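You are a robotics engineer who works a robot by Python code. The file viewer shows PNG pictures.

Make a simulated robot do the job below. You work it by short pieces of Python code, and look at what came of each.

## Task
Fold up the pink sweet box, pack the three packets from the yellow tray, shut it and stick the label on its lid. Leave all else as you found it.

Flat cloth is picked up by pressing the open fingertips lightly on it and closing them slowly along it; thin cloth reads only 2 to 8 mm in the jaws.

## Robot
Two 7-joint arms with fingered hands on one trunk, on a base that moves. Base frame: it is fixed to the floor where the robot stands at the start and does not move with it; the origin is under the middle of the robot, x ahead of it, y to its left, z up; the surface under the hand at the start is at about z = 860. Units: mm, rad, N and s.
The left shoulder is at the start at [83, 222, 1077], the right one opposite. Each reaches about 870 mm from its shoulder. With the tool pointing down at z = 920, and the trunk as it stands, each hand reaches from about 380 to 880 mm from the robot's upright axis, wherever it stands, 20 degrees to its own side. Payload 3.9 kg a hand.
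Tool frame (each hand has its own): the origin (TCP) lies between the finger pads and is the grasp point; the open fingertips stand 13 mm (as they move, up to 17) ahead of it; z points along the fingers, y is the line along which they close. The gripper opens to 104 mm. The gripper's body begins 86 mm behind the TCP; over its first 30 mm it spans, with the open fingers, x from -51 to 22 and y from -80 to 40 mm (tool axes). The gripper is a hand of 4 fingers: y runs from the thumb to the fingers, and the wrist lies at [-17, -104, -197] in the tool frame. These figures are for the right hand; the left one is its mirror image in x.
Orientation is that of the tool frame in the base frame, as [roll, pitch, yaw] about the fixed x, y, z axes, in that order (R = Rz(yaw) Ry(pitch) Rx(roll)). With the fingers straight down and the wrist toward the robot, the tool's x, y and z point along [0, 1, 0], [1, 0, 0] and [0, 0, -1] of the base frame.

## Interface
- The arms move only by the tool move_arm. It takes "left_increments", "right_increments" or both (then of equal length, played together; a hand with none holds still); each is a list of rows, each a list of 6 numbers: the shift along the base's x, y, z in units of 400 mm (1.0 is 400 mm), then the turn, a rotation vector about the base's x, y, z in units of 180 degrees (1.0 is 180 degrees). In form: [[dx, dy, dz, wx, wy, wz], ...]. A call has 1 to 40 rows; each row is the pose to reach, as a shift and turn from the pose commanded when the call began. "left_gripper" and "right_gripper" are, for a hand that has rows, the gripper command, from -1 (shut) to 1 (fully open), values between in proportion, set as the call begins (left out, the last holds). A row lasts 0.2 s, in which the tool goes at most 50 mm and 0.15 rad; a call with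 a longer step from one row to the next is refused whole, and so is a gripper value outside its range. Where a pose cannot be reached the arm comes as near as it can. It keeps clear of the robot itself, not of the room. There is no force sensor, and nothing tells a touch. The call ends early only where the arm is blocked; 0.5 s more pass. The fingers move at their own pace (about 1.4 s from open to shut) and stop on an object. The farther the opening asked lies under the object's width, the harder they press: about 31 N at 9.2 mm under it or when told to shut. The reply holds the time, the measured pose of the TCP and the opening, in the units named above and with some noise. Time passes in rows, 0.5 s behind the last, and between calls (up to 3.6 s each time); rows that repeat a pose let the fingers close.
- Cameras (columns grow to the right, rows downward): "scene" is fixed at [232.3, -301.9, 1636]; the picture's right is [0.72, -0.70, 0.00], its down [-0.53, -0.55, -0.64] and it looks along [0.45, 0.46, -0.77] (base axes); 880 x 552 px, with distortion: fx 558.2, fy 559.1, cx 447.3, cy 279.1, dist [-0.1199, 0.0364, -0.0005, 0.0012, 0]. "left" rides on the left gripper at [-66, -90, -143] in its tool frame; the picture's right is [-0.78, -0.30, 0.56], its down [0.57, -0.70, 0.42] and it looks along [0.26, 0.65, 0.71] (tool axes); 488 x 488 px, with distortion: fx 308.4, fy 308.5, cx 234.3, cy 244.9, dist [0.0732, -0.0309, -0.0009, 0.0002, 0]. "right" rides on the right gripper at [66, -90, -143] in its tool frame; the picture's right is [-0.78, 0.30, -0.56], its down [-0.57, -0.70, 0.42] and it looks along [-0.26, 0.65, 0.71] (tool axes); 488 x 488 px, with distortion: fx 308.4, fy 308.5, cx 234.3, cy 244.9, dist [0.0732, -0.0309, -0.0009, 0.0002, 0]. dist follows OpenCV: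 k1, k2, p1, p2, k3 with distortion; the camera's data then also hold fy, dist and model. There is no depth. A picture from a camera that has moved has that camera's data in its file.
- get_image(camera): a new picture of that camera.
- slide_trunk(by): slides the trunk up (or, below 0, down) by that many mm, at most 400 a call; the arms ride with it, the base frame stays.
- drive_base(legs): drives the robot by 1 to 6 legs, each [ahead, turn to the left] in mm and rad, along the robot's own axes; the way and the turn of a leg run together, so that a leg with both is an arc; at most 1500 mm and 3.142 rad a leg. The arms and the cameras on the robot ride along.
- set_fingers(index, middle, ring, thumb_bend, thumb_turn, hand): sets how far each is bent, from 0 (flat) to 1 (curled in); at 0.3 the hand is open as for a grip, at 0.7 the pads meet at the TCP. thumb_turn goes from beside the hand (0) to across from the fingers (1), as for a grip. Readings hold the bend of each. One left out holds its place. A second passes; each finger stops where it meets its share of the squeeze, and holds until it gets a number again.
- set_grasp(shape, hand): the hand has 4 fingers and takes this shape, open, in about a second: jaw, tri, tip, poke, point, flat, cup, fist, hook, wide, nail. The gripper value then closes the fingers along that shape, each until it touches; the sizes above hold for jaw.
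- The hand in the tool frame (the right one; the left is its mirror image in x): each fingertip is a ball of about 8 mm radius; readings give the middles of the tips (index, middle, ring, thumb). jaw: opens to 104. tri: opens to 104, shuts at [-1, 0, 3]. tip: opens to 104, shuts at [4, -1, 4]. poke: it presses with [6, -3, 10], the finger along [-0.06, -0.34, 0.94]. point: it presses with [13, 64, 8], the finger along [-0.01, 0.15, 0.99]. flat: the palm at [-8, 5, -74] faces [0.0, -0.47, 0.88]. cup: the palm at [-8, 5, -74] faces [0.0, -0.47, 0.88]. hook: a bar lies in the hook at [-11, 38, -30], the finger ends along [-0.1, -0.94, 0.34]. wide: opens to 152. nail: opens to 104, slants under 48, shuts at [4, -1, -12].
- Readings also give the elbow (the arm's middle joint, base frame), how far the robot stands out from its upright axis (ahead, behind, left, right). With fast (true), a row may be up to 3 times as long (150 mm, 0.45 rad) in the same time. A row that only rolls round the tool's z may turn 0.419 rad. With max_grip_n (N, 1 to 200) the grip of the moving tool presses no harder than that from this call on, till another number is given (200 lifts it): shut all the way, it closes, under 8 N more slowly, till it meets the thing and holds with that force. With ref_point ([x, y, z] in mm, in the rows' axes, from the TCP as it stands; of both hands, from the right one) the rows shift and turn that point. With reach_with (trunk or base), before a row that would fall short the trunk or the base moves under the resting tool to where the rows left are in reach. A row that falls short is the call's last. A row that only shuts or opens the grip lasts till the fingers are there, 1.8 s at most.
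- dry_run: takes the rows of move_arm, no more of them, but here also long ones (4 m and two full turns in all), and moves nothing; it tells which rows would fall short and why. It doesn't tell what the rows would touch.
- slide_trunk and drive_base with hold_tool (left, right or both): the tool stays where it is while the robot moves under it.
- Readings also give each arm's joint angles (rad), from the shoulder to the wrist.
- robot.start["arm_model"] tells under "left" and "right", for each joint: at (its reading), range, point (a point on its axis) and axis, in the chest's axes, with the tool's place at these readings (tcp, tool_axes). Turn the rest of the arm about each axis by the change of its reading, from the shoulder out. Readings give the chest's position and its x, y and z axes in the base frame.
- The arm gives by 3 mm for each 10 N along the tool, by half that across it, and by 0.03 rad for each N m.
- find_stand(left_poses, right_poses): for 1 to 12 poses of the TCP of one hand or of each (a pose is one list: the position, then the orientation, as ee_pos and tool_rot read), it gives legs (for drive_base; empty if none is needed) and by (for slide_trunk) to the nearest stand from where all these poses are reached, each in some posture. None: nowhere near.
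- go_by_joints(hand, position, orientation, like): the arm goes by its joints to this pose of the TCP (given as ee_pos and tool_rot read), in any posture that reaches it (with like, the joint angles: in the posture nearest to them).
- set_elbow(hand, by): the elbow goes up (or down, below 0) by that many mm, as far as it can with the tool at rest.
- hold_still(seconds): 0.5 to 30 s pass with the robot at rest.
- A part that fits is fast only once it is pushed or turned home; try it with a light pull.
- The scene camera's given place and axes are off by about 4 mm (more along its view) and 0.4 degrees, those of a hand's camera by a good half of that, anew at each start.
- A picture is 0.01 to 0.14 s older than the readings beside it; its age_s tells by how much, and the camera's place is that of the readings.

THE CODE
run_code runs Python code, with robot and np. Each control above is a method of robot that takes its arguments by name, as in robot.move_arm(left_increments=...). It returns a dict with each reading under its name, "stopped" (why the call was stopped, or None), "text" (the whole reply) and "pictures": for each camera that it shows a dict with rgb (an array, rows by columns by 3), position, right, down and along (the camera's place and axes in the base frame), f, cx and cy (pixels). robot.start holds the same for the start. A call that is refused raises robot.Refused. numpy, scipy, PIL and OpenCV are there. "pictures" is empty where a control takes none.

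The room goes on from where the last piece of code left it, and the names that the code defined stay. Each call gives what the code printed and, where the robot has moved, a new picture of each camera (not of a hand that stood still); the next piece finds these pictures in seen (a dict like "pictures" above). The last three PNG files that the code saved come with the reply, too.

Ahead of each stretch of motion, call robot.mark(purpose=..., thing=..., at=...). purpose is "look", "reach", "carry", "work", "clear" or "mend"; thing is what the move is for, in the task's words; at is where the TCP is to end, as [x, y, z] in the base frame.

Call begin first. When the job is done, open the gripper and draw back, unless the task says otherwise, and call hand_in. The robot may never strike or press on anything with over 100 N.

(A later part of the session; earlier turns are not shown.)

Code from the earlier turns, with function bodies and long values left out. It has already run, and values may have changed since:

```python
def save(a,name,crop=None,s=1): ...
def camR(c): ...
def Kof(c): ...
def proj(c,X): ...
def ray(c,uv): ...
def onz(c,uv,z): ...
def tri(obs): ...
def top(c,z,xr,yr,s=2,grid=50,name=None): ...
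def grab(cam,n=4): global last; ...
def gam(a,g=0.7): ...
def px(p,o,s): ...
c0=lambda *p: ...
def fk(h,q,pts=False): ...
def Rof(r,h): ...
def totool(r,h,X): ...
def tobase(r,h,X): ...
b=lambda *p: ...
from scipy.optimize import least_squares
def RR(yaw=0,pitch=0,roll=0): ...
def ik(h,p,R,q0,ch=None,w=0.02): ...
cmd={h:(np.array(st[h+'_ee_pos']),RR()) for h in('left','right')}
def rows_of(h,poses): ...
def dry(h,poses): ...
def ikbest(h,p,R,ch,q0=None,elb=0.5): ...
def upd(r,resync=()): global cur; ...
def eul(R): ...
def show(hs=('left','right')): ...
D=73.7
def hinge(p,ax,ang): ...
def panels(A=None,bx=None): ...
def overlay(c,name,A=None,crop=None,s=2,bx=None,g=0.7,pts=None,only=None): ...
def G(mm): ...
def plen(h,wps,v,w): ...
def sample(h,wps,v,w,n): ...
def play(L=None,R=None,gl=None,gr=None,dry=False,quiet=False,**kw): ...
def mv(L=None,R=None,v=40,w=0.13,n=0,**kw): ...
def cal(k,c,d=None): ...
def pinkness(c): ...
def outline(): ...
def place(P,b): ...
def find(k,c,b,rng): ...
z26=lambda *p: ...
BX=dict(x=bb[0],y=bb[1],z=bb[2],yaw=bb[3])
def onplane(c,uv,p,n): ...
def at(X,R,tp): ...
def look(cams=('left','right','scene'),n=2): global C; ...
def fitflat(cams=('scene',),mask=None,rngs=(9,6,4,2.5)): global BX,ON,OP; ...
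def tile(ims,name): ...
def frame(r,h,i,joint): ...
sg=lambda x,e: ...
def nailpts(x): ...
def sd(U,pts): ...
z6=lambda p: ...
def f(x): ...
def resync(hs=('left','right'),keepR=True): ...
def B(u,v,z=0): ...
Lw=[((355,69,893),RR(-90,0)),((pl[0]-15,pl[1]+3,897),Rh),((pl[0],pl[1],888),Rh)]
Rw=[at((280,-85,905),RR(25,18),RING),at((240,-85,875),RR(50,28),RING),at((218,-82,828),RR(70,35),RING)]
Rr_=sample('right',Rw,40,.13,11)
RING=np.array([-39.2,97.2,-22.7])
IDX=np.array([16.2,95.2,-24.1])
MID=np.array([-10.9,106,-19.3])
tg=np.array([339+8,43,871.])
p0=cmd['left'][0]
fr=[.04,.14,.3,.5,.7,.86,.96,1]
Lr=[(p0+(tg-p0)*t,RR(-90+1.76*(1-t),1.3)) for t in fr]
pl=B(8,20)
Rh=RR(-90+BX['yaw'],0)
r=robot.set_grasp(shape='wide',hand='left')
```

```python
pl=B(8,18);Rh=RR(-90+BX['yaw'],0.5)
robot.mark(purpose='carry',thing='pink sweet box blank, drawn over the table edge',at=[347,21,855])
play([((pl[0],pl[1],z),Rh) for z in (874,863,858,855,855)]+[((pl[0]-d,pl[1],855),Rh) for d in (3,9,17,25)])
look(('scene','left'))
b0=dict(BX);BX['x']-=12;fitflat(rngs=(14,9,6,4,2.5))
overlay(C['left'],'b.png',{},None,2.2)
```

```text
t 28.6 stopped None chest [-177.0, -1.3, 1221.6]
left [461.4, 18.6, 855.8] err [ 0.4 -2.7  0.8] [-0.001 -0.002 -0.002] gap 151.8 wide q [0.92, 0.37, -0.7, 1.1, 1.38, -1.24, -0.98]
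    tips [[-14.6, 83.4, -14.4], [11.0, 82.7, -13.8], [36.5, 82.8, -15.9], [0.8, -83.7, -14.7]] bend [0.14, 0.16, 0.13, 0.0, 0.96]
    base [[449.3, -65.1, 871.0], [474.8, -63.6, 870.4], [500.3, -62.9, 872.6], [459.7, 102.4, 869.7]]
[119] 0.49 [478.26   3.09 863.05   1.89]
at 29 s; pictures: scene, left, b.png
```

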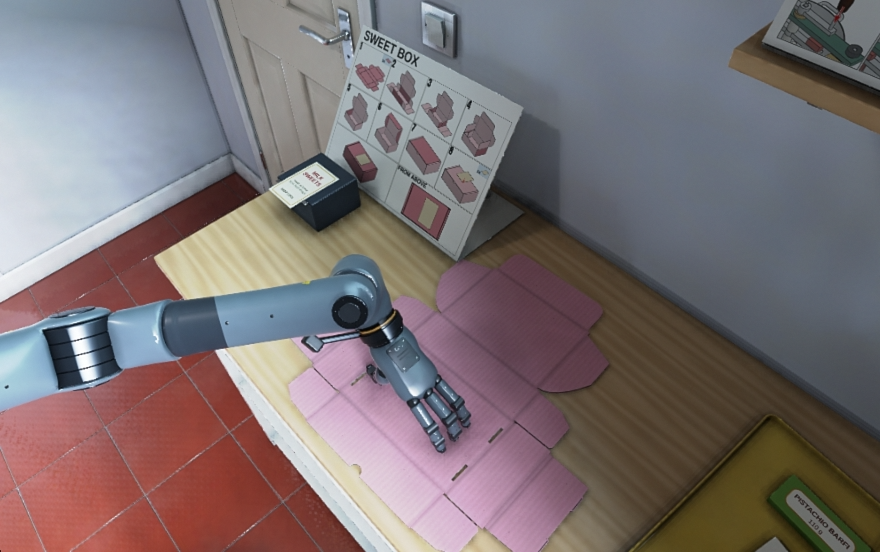

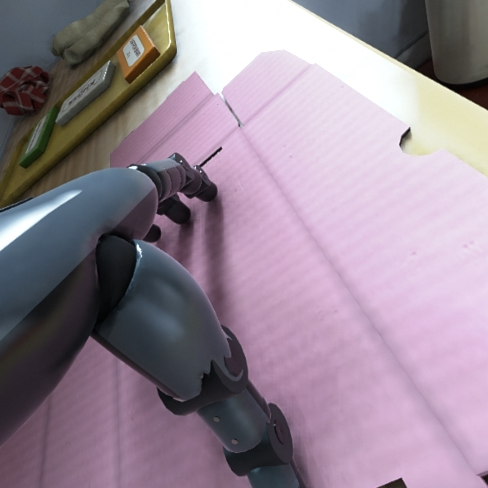

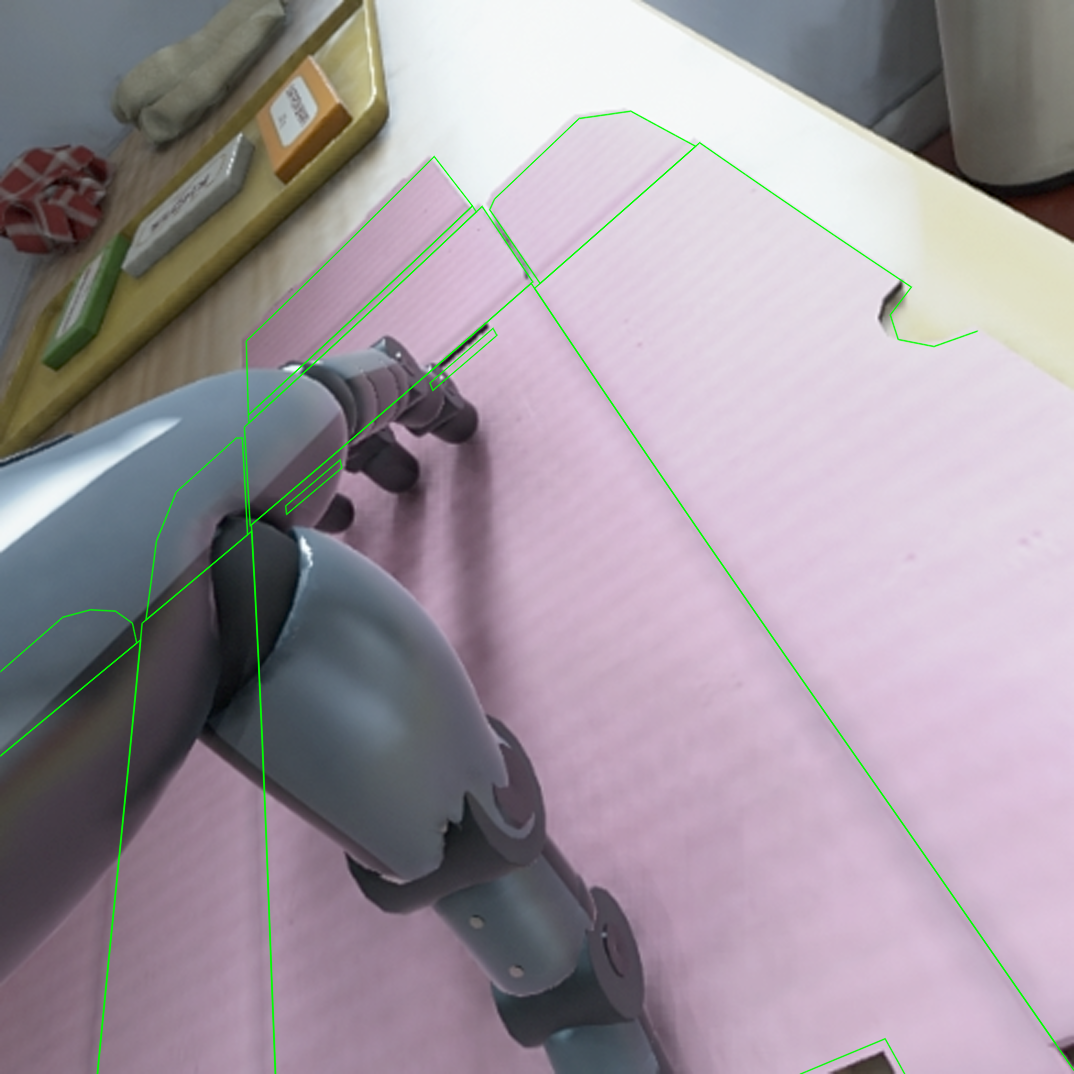

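```python
LI=np.array([-14.4,82,-13.7]);LM=np.array([10.8,81,-11.3])
Rl_=RR(0,-3);Rr2=RR(30,15,-7)
print((np.array([IDX,MID,RING,[42.1,55.7,-46.9],[66,-90,-143]])-IDX)@Rr2.T)
pL=B(85,228);pR=B(85,-214)
Lw=[((460,30,885),RR(-85,0)),at((pL[0]-5,pL[1]-20,900),RR(-15,-2),LM),at((pL[0],pL[1],882),Rl_,LM)]
Rw=[at((200,-90,905),RR(60,22),IDX),at((330,-160,920),RR(45,15,-3),IDX),at((pR[0],pR[1],884),Rr2,IDX)]
n=14
Lr=sample('left',Lw,40,.13,n)+[at((pL[0],pL[1],z),Rl_,LM) for z in (872,866.3)]
Rr_=sample('right',Rw,40,.13,n)+[at((pR[0],pR[1],z),Rr2,IDX) for z in (873,867.3)]
print(max(np.linalg.norm(np.diff([p for p,_ in Rr_],axis=0),axis=1)))
if play(Lr,Rr_,dry=True):
    robot.mark(purpose='mend',thing='pink sweet box blank, hooked by its side flaps',at=list(Lr[-1][0]))
    play(Lr,Rr_)
```

```text
[[   0.            0.            0.        ]
 [  23.67145981  -17.65151041    1.47518494]
 [  29.53122204  -46.56118035    5.92312497]
 [ -51.72536114    1.48066481    8.55538697]
 [-210.36538599  -54.9625583    60.34742384]]
32.79403430103835
every row is in reach
t 32.3 stopped None chest [-177.3, 0.3, 1223.7]
left [474.2, 222.5, 859.8] err [-0.  -0.5  0.5] [ 0.    -0.004  0.005] gap 151.4 wide q [0.5, 0.64, -0.57, 1.6, 0.44, -1.19, 0.67]
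    tips [[-14.6, 83.4, -14.4], [11.7, 82.8, -13.2], [36.5, 82.8, -15.9], [0.1, -83.6, -14.6]] bend [0.14, 0.16, 0.13, 0.0, 0.96]
    base [[558.3, 208.3, 870.1], [557.5, 234.6, 869.0], [557.5, 259.4, 871.7], [391.4, 222.2, 878.4]]
right [507.6, -269.2, 822.1] err [0.6 0.6 0.4] [-0.    -0.001  0.005] gap 0.0 flat q [0.86, 1.09, -1.46, 1.3, -0.05, 0.01, 1.37]
    tips [[17.2, 95.8, -24.2], [-10.9, 106.0, -19.3], [-39.2, 97.2, -22.7], [42.1, 55.7, -46.9]] bend [0.0, 0.0, 0.0, 0.33, 0.0]
    base [[570.5, -205.9, 867.9], [594.3, -224.6, 869.2], [600.3, -253.5, 873.7], [518.8, -205.8, 876.2]]
at 32 s; pictures: scene, right, left
```

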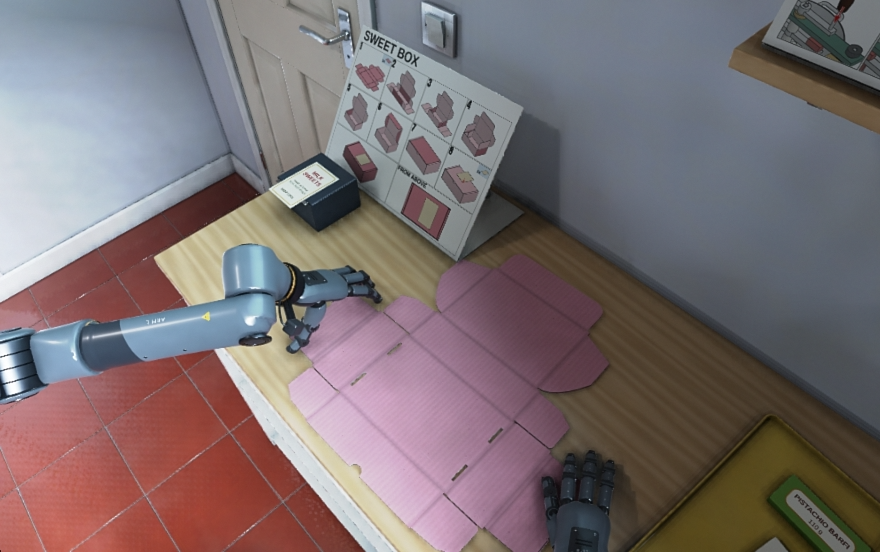

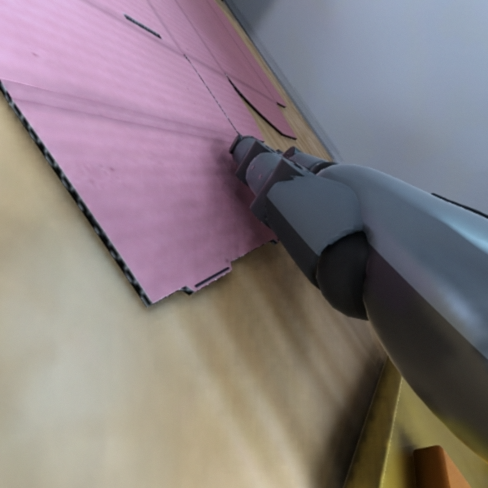

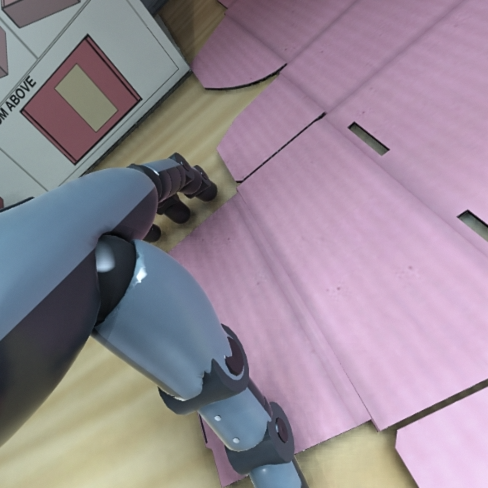

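```python
pl0=cmd['left'][0]-[0,0,1.5];pr0=cmd['right'][0].copy()
def pull(fr): return [(pl0+[-143*t,-1*t,0],Rl_) for t in fr],[(pr0+[-156*t,-6*t,0],Rr2) for t in fr]
robot.mark(purpose='carry',thing='pink sweet box blank, drawn over the table edge',at=list(pl0+[-143,0,0]))
play(*pull([0,.04,.09,.16,.25]))
look(('scene',));BX['x']-=20;fitflat(rngs=(14,9,6,4,2.5))
if BX['x']<465:
    play(*pull([.31,.42,.56,.7,.83,.93,1]))
    look();BX['x']=339;BX['yaw']=0;fitflat(rngs=(12,9,6,4,2.5))
overlay(C['scene'],'a.png',{},(180,260,600,552),3.2)
```

```text
t 33.8 stopped None chest [-177.5, -1.0, 1221.1]
left [438.7, 222.8, 857.8] err [0.2 0.1 0. ] [ 0.003 -0.009  0.005] gap 152.1 wide q [0.4, 0.69, -0.57, 1.75, 0.41, -1.21, 0.72]
    tips [[-15.4, 83.4, -15.4], [11.0, 83.9, -13.8], [36.5, 82.8, -15.9], [0.1, -83.6, -14.6]] bend [0.13, 0.15, 0.13, 0.0, 0.96]
    base [[522.8, 207.8, 869.5], [523.1, 234.2, 868.0], [521.9, 259.7, 870.2], [355.8, 222.4, 876.0]]
right [467.5, -273.0, 822.9] err [-0.5 -1.7  1.2] [ 0.    -0.004  0.004] gap 95.8 flat q [0.74, 1.19, -1.37, 1.48, -0.1, -0.05, 1.36]
    tips [[17.3, 95.3, -24.4], [-10.9, 106.0, -19.3], [-39.2, 97.2, -22.7], [42.1, 55.7, -46.9]] bend [0.0, 0.0, 0.0, 0.33, 0.0]
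    base [[529.8, -209.9, 868.9], [554.1, -228.5, 870.3], [560.0, -257.4, 874.8], [478.6, -209.6, 877.1]]
[82] 0.58 [4.5185e+02 4.9700e+00 8.6305e+02 5.9000e-01]
t 35.7 stopped None chest [-177.5, -0.3, 1222.7]
left [332.1, 221.9, 858.1] err [ 0.9 -0.1  0.3] [ 0.001 -0.011  0.002] gap 151.6 wide q [0.08, 0.79, -0.52, 2.13, 0.3, -1.27, 0.81]
    tips [[-15.0, 82.8, -14.0], [11.0, 83.9, -13.8], [36.5, 82.8, -15.9], [0.1, -83.6, -14.6]] bend [0.14, 0.15, 0.13, 0.0, 0.96]
    base [[415.4, 207.1, 868.6], [416.5, 233.1, 868.4], [415.4, 258.6, 870.6], [249.2, 221.8, 876.2]]
right [351.2, -276.0, 825.3] err [ 0.2 -0.2  3.6] [ 0.003 -0.004  0.005] gap 0.0 flat q [0.26, 1.38, -1.01, 1.84, -0.39, -0.14, 1.48]
    tips [[15.7, 95.3, -22.8], [-10.9, 106.0, -19.3], [-39.2, 97.2, -22.7], [42.1, 55.7, -46.9]] bend [0.0, 0.0, 0.0, 0.33, 0.0]
    base [[414.7, -214.3, 870.1], [437.7, -231.5, 872.8], [443.7, -260.4, 877.2], [362.2, -212.8, 879.6]]
[73] 0.69 [354.36   1.35 863.05   2.4 ]
at 36 s; pictures: scene, right, left, a.png
```

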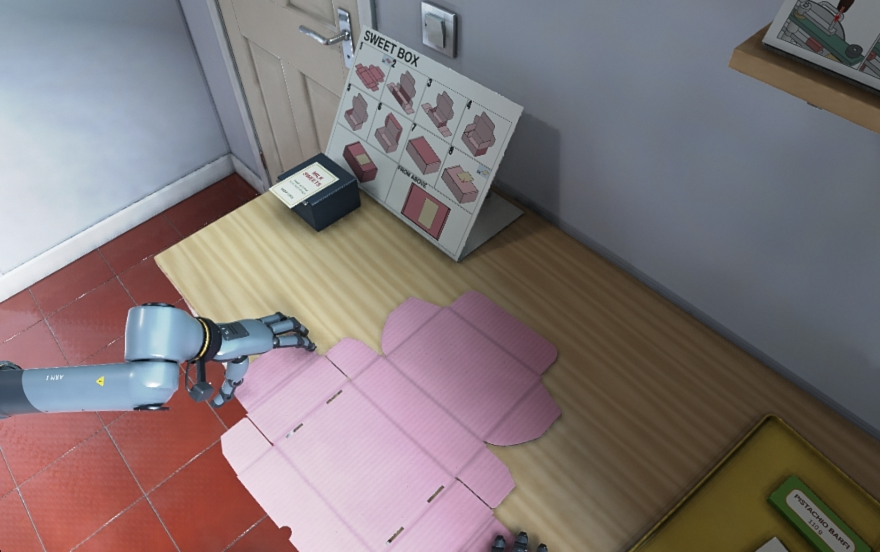

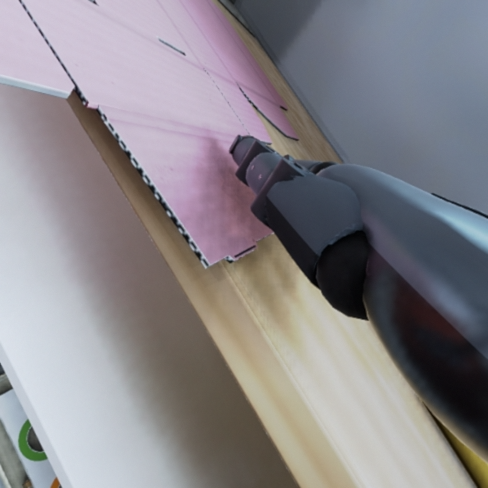

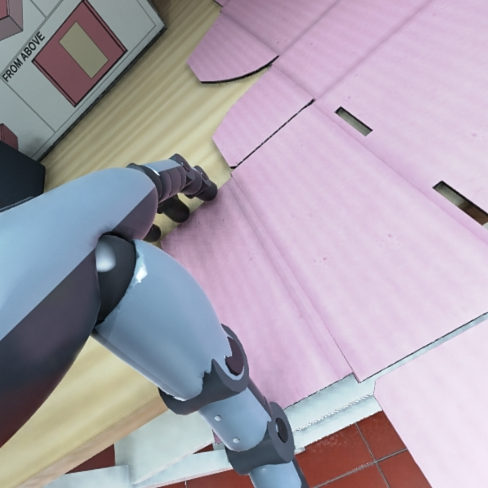

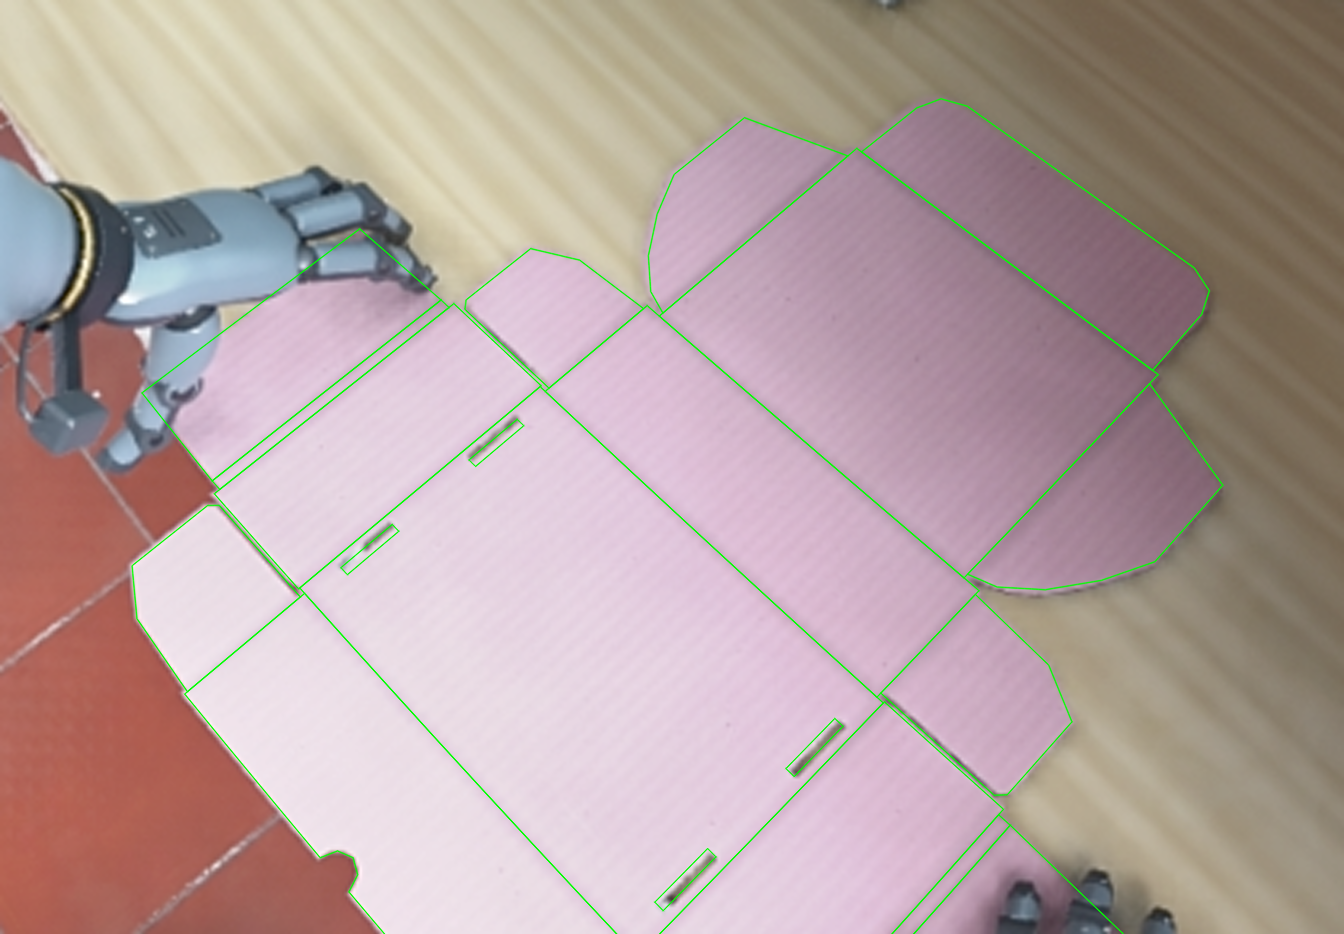

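```python
Rr3=RR(20,20,3)
print((np.array([IDX,MID,RING,[42.1,55.7,-46.9],[66,-90,-143]])-MID)@Rr3.T)
Rr_=[at((440,-231,879),RR(27,17,-3),MID),at((449,-228,878),RR(22,19,1),MID),at((452,-226,871),Rr3,MID),at((451,-226,867),Rr3,MID)]+[at((x,-226,867.2),Rr3,MID) for x in (445,438,430,422,416,413)]
pl0=cmd['left'][0]
Lr=[(pl0,Rl_)]*7+[(pl0+[-d,0,0],Rl_) for d in (1,2,3)]
robot.mark(purpose='mend',thing='pink sweet box blank, drawn square over the table edge',at=list(Rr_[-1][0]))
play(Lr,Rr_)
look();BX['x']=339;BX['yaw']=0;fitflat(rngs=(12,9,6,4,2.5))
overlay(C['scene'],'a.png',{},(180,260,600,552),3.2)
```

```text
[[ -20.32075463   21.35805836    2.23389218]
 [   0.            0.            0.        ]
 [   0.80588527  -29.79195289   -1.29618369]
 [ -71.2324112    29.9113271    11.49374204]
 [-238.2133233    -7.71984743   53.16123172]]
t 38.2 stopped None chest [-176.8, -1.6, 1222.3]
left [328.3, 221.6, 860.1] err [ 0.1 -0.4  2.3] [ 0.001 -0.011  0.004] gap 151.6 wide q [0.07, 0.8, -0.52, 2.14, 0.29, -1.27, 0.81]
    tips [[-15.6, 83.6, -15.0], [11.0, 83.9, -13.8], [36.5, 82.8, -15.9], [0.1, -83.6, -14.6]] bend [0.13, 0.16, 0.13, 0.0, 0.96]
    base [[412.5, 206.3, 871.6], [412.7, 232.9, 870.4], [411.5, 258.4, 872.6], [245.4, 221.3, 878.2]]
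right [320.4, -243.5, 814.2] err [-0.5  1.4  0.7] [-0.003 -0.008  0.005] gap 95.6 flat q [-0.05, 1.23, -0.75, 1.91, -0.54, -0.23, 1.63]
    tips [[16.2, 94.9, -23.5], [-11.8, 106.0, -21.1], [-39.0, 97.8, -23.8], [42.1, 55.7, -46.9]] bend [0.01, 0.0, 0.0, 0.33, 0.0]
    base [[391.5, -202.7, 870.0], [411.7, -225.1, 870.3], [413.0, -253.6, 868.7], [340.5, -194.4, 879.5]]
[70] 0.74 [ 3.4104e+02  4.5000e+00  8.6305e+02 -1.1000e-01]
at 38 s; pictures: scene, right, left, a.png
```

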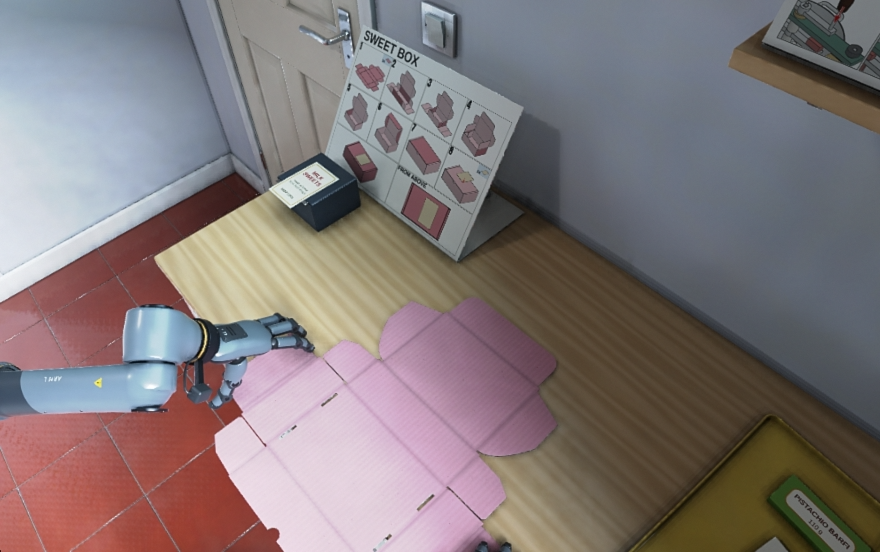

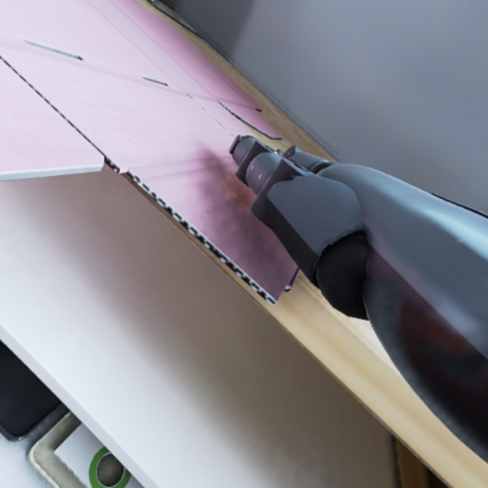

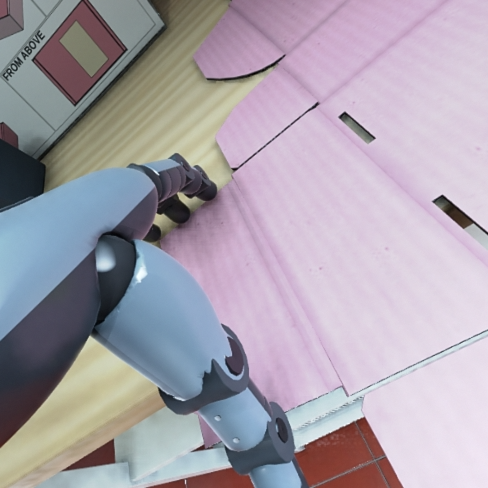

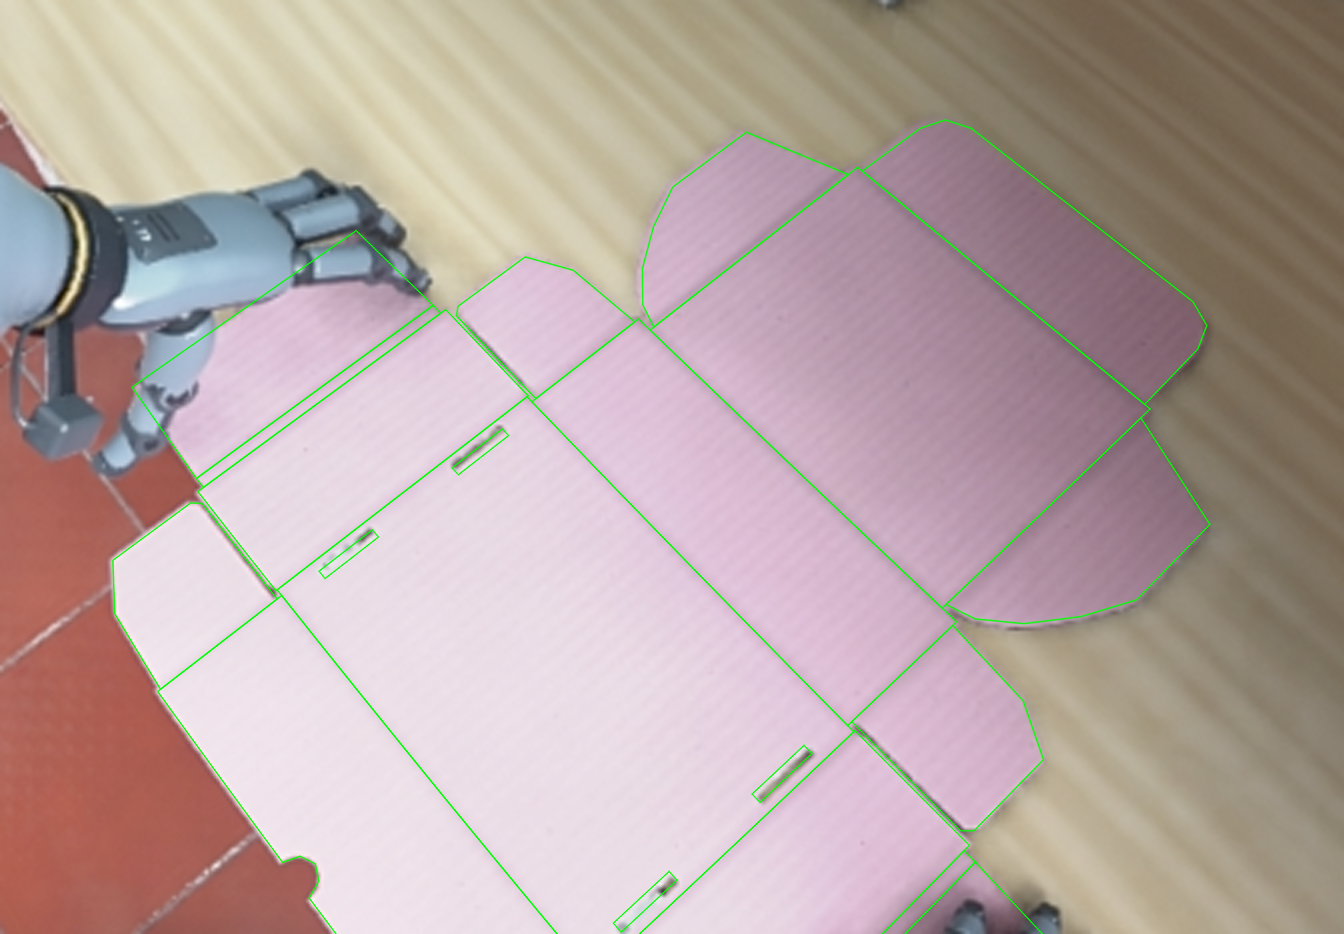

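```python
Rh=RR(-90,0.5);pl=B(12,18)
Lw=[((333,218,880),RR(-3,-3)),((pl[0],pl[1]+15,885),RR(-82,0)),((pl[0],pl[1],872),Rh)]
Rf=RR(70,35)
Rw=[at((412,-250,886),RR(22,20,3),RING),at((300,-240,888),RR(45,25),RING),at((235,-225,868),RR(62,31),RING),at((220,-212,828),Rf,RING),at((220,-80,828),Rf,RING)]
n=14
Lr=sample('left',Lw,40,.13,n)+[((pl[0],pl[1],z),Rh) for z in (862,855,851.5)]
Rr_=sample('right',Rw,40,.13,n+3)
if play(Lr,Rr_,dry=True):
    robot.mark(purpose='reach',thing='base and front wall of the pink sweet box',at=list(Rr_[-1][0]))
    play(Lr,Rr_)
```

```text
every row is in reach
t 42.1 stopped None chest [-178.7, 0.9, 1222.1]
left [355.1, 19.9, 856.0] err [ 2.  -2.6  4.5] [ 0.001 -0.005  0.001] gap 152.1 wide q [0.68, 0.62, -0.8, 1.69, 1.33, -1.18, -0.71]
    tips [[-15.6, 82.4, -15.3], [10.9, 84.7, -13.5], [36.5, 82.8, -15.9], [-1.2, -83.1, -15.3]] bend [0.14, 0.15, 0.13, 0.0, 0.96]
    base [[339.5, -62.4, 871.8], [366.0, -64.7, 870.2], [391.6, -62.7, 872.7], [353.7, 103.1, 870.7]]
right [159.2, -128.7, 752.8] err [-1.2  0.5 -0.9] [-0.003 -0.006  0.   ] gap 95.6 flat q [-0.33, 0.83, -0.57, 1.67, -0.79, 0.74, 0.98]
    tips [[16.2, 94.9, -23.5], [-10.6, 106.0, -18.8], [-38.6, 97.5, -24.1], [42.1, 55.7, -46.9]] bend [0.0, 0.0, 0.0, 0.33, 0.0]
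    base [[165.4, -62.6, 826.3], [194.6, -60.6, 829.1], [217.5, -79.6, 828.7], [125.6, -96.5, 822.9]]
at 42 s; pictures: scene, right, left
```

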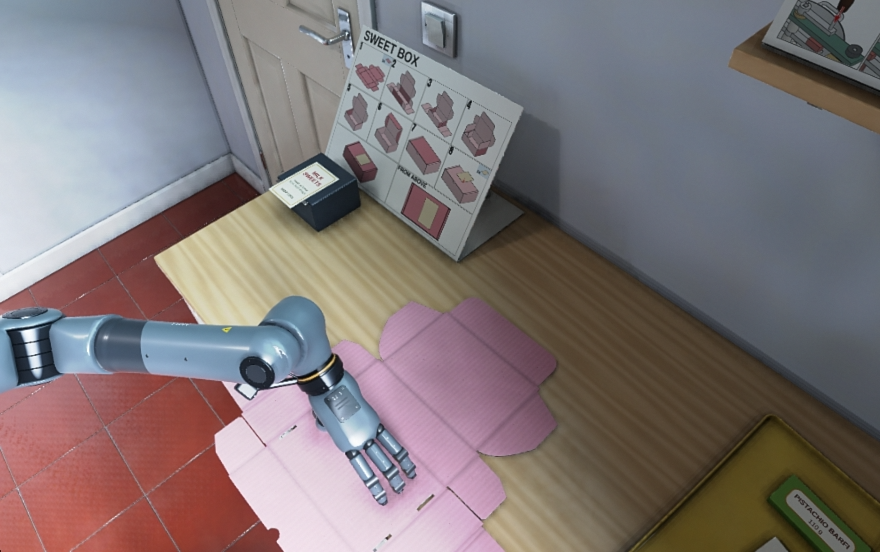

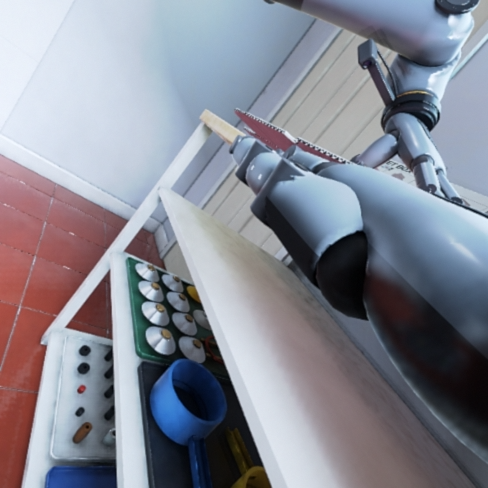

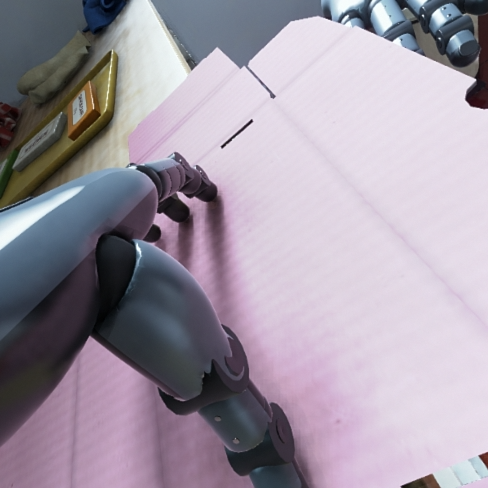

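```python
def arcF(th,r=48,off=10.5,v=-84):
    t=np.radians(th);return B(-D-r*np.cos(t)-off*np.sin(t),v,-1+r*np.sin(t)-off*np.cos(t))
Rr_=[at(arcF(t),Rf,RING) for t in (-10,5,22,40,58,75,90,101,107)]
robot.mark(purpose='work',thing='front wall of the pink sweet box',at=list(Rr_[-1][0]))
play(None,Rr_)
look();C1=C
overlay(C['left'],'a.png',dict(F=105),None,2.2)
play(None,[at(arcF(t),Rf,RING) for t in (95,75,55,42)])
look()
overlay(C['left'],'b.png',dict(F=70),None,2.2)
overlay(C['scene'],'c.png',dict(F=70),(180,260,600,552),3.2)
```

```text
t 44.4 stopped None chest [-178.3, 0.4, 1221.6]
right [208.9, -127.5, 837.7] err [-2.7  1.   1. ] [-0.002 -0.009  0.004] gap 95.6 flat q [-0.22, 0.99, -0.52, 1.84, -0.79, 0.68, 1.24]
    tips [[16.2, 94.9, -23.5], [-10.6, 106.0, -18.8], [-39.3, 95.7, -22.0], [42.1, 55.7, -46.9]] bend [0.0, 0.0, 0.0, 0.33, 0.0]
    base [[214.7, -61.4, 911.3], [243.9, -59.3, 914.0], [267.5, -78.7, 911.0], [175.0, -95.5, 907.7]]
t 45.7 stopped None chest [-178.5, -0.0, 1221.5]
right [164.7, -128.8, 811.0] err [-0.2 -0.4 -1. ] [-0.    -0.008 -0.001] gap 95.6 flat q [-0.37, 0.96, -0.51, 1.87, -0.79, 0.68, 1.11]
    tips [[16.2, 94.9, -23.5], [-10.6, 106.0, -18.8], [-39.0, 98.3, -25.1], [42.1, 55.7, -46.9]] bend [0.0, 0.0, 0.0, 0.33, 0.0]
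    base [[170.9, -62.9, 884.7], [200.1, -61.0, 887.5], [223.3, -80.0, 888.4], [131.0, -96.8, 881.1]]
at 46 s; pictures: scene, right, a.png, b.png, c.png
```

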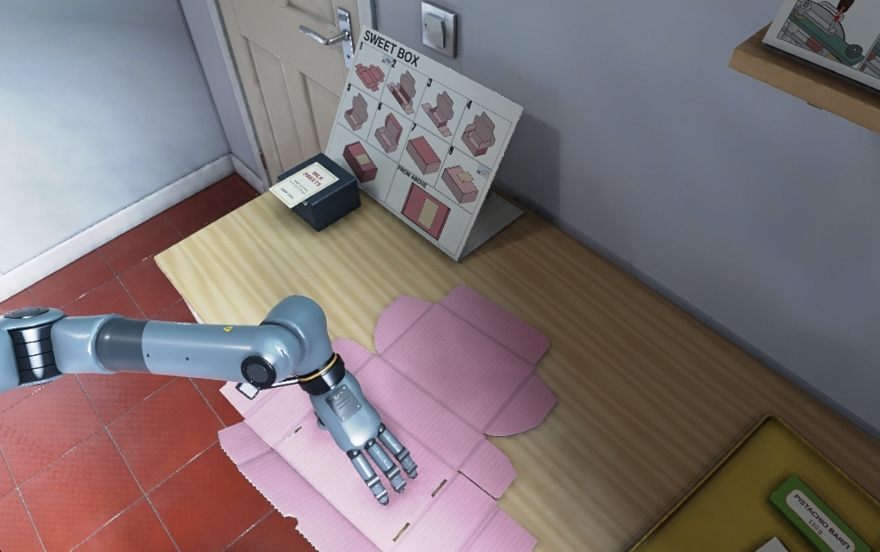

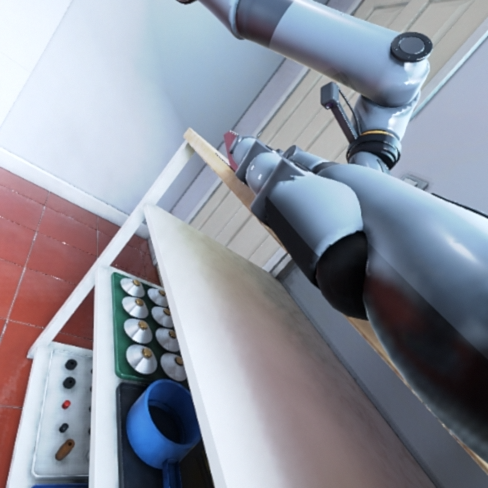

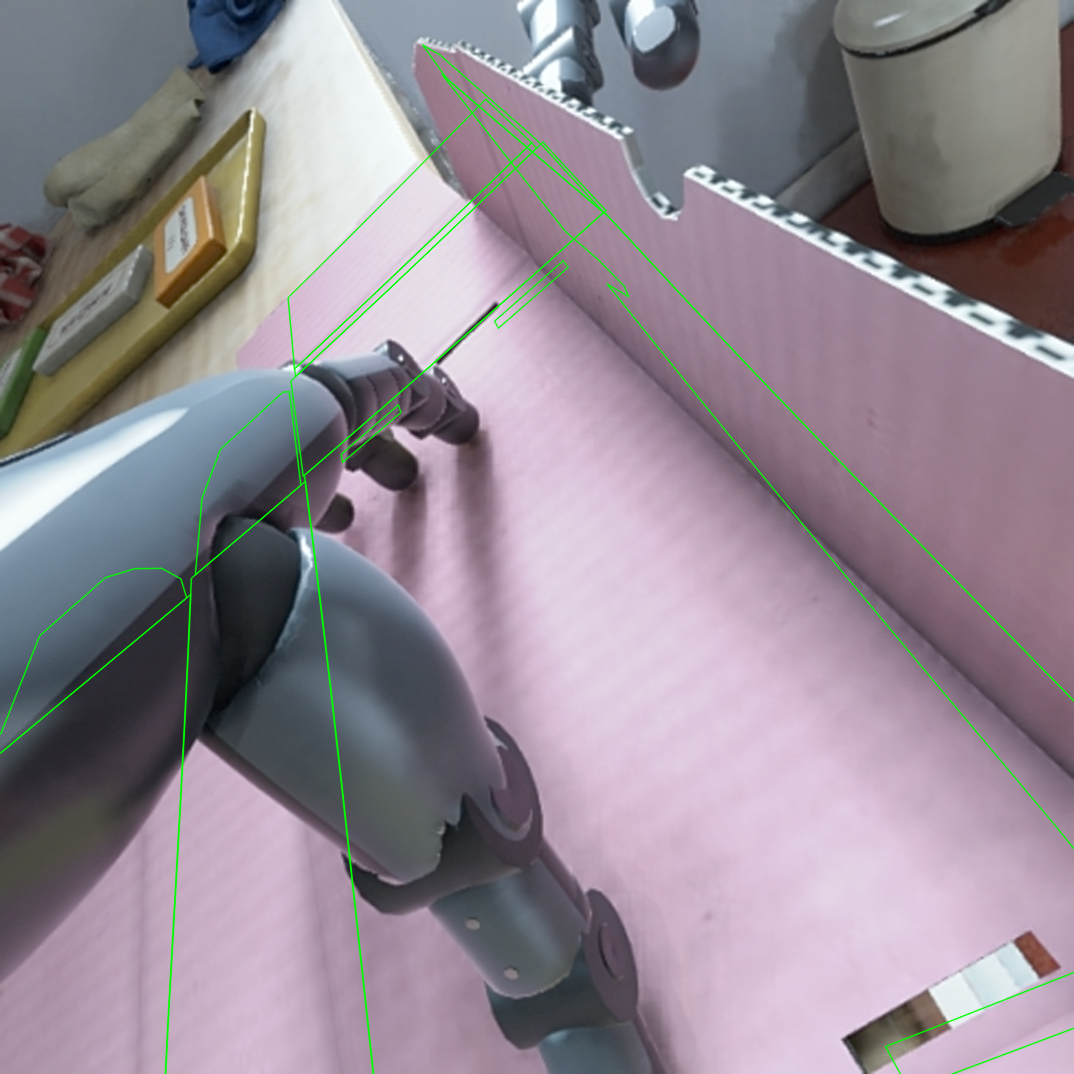

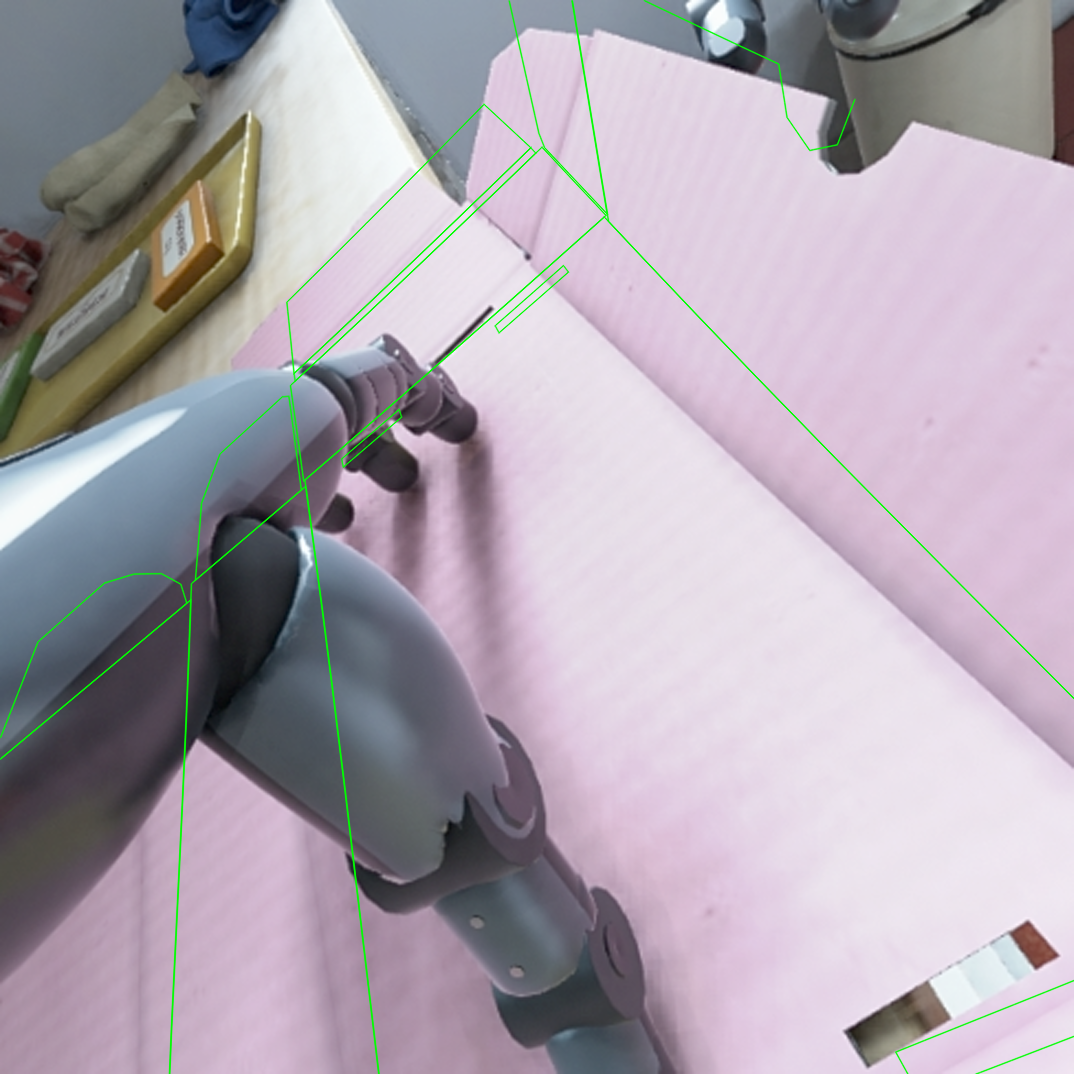

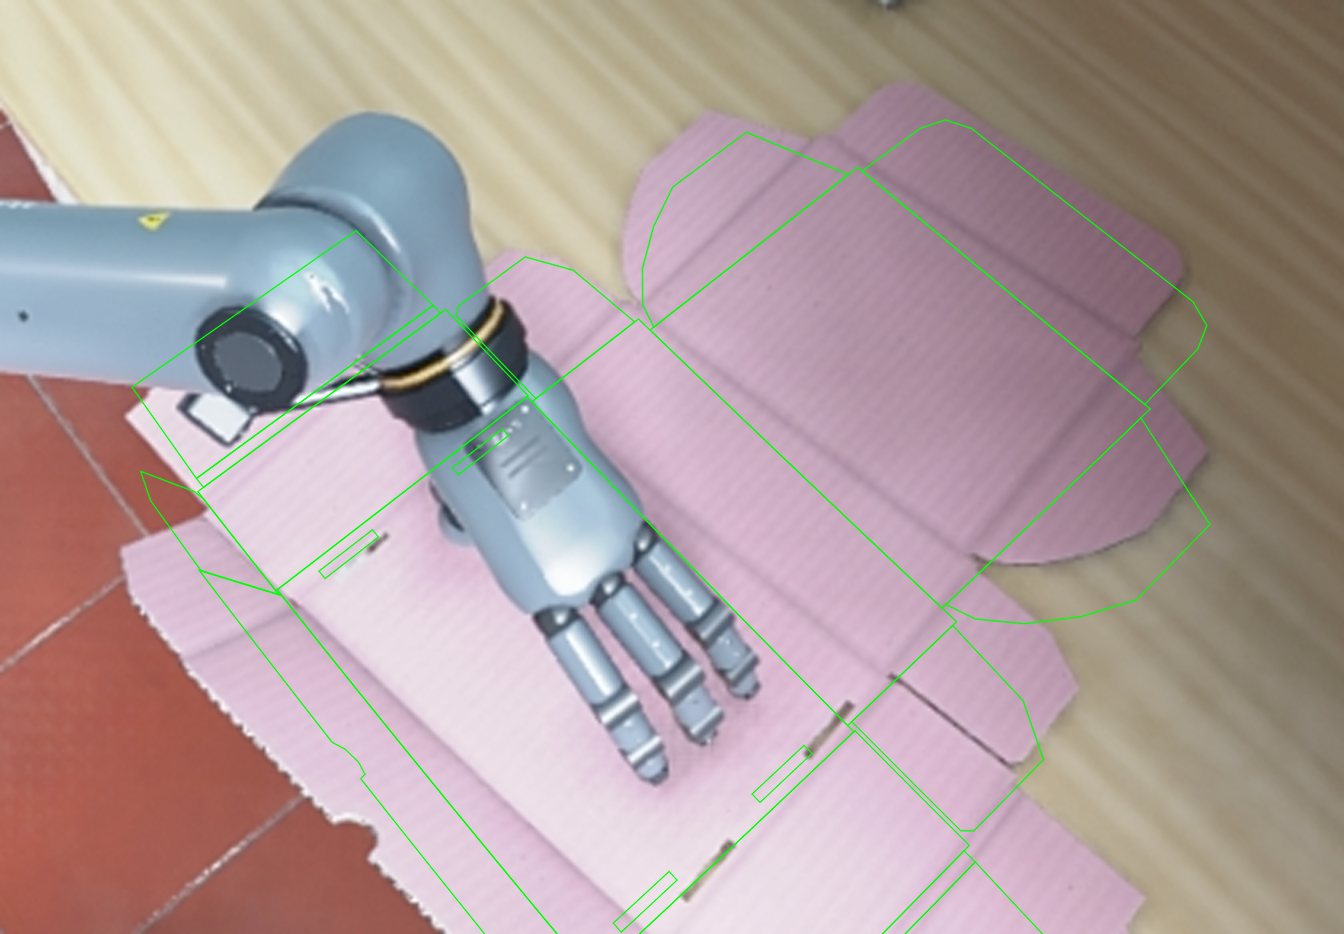

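```python
BX.update(x=357,y=-1,yaw=7);fitflat(mask=lambda P:P[:,0]>-72,rngs=(12,9,6,4,2.5))
def fitpts(items,names,A=None,pose=False):
    "items: (cam, panel, vertex, pixel)"
    A=dict(A or {})
    def f(x):
        a=dict(A);a.update(zip(names,x));b=dict(BX)
        if pose: b.update(x=x[-3],y=x[-2],yaw=x[-1])
        o=panels(a,b);return np.concatenate([proj(c,o[n][i])[0]-u for c,n,i,u in items])
    s=least_squares(f,[A.get(n,45.) for n in names]+([BX['x'],BX['y'],BX['yaw']] if pose else []),loss='soft_l1',f_scale=2);A.update(zip(names,s.x))
    print(dict(zip(names,s.x.round(1))),s.x[len(names):].round(1),'res',np.round(np.linalg.norm(f(s.x).reshape(-1,2),axis=1),1))
    return (A,dict(BX,x=s.x[-3],y=s.x[-2],yaw=s.x[-1])) if pose else A
z22=lambda *p:np.array(px(p,(0,0),2.2))
A=fitpts([(C['left'],'F',3,z22(912,123)),(C['left'],'F',7,z22(826,97)),(C['left'],'F',8,z22(595,30))],['F'],dict(F=40))
A1=fitpts([(C1['left'],'F',3,z22(685,178)),(C1['left'],'F',7,z22(620,140)),(C1['left'],'F',8,z22(455,48))],['F'],dict(F=75))
overlay(C['scene'],'c.png',A,(180,260,600,552),3.2)
overlay(C1['scene'],'b.png',A1,(180,260,600,552),3.2)
```

```text
[71] 162.48 [356.76   1.01 863.05   6.04]
{'F': np.float64(36.2)} [] res [2.2 2.  0.6]
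{'F': np.float64(74.9)} [] res [9.1 4.4 3.2]
at 46 s; pictures: c.png, b.png
```

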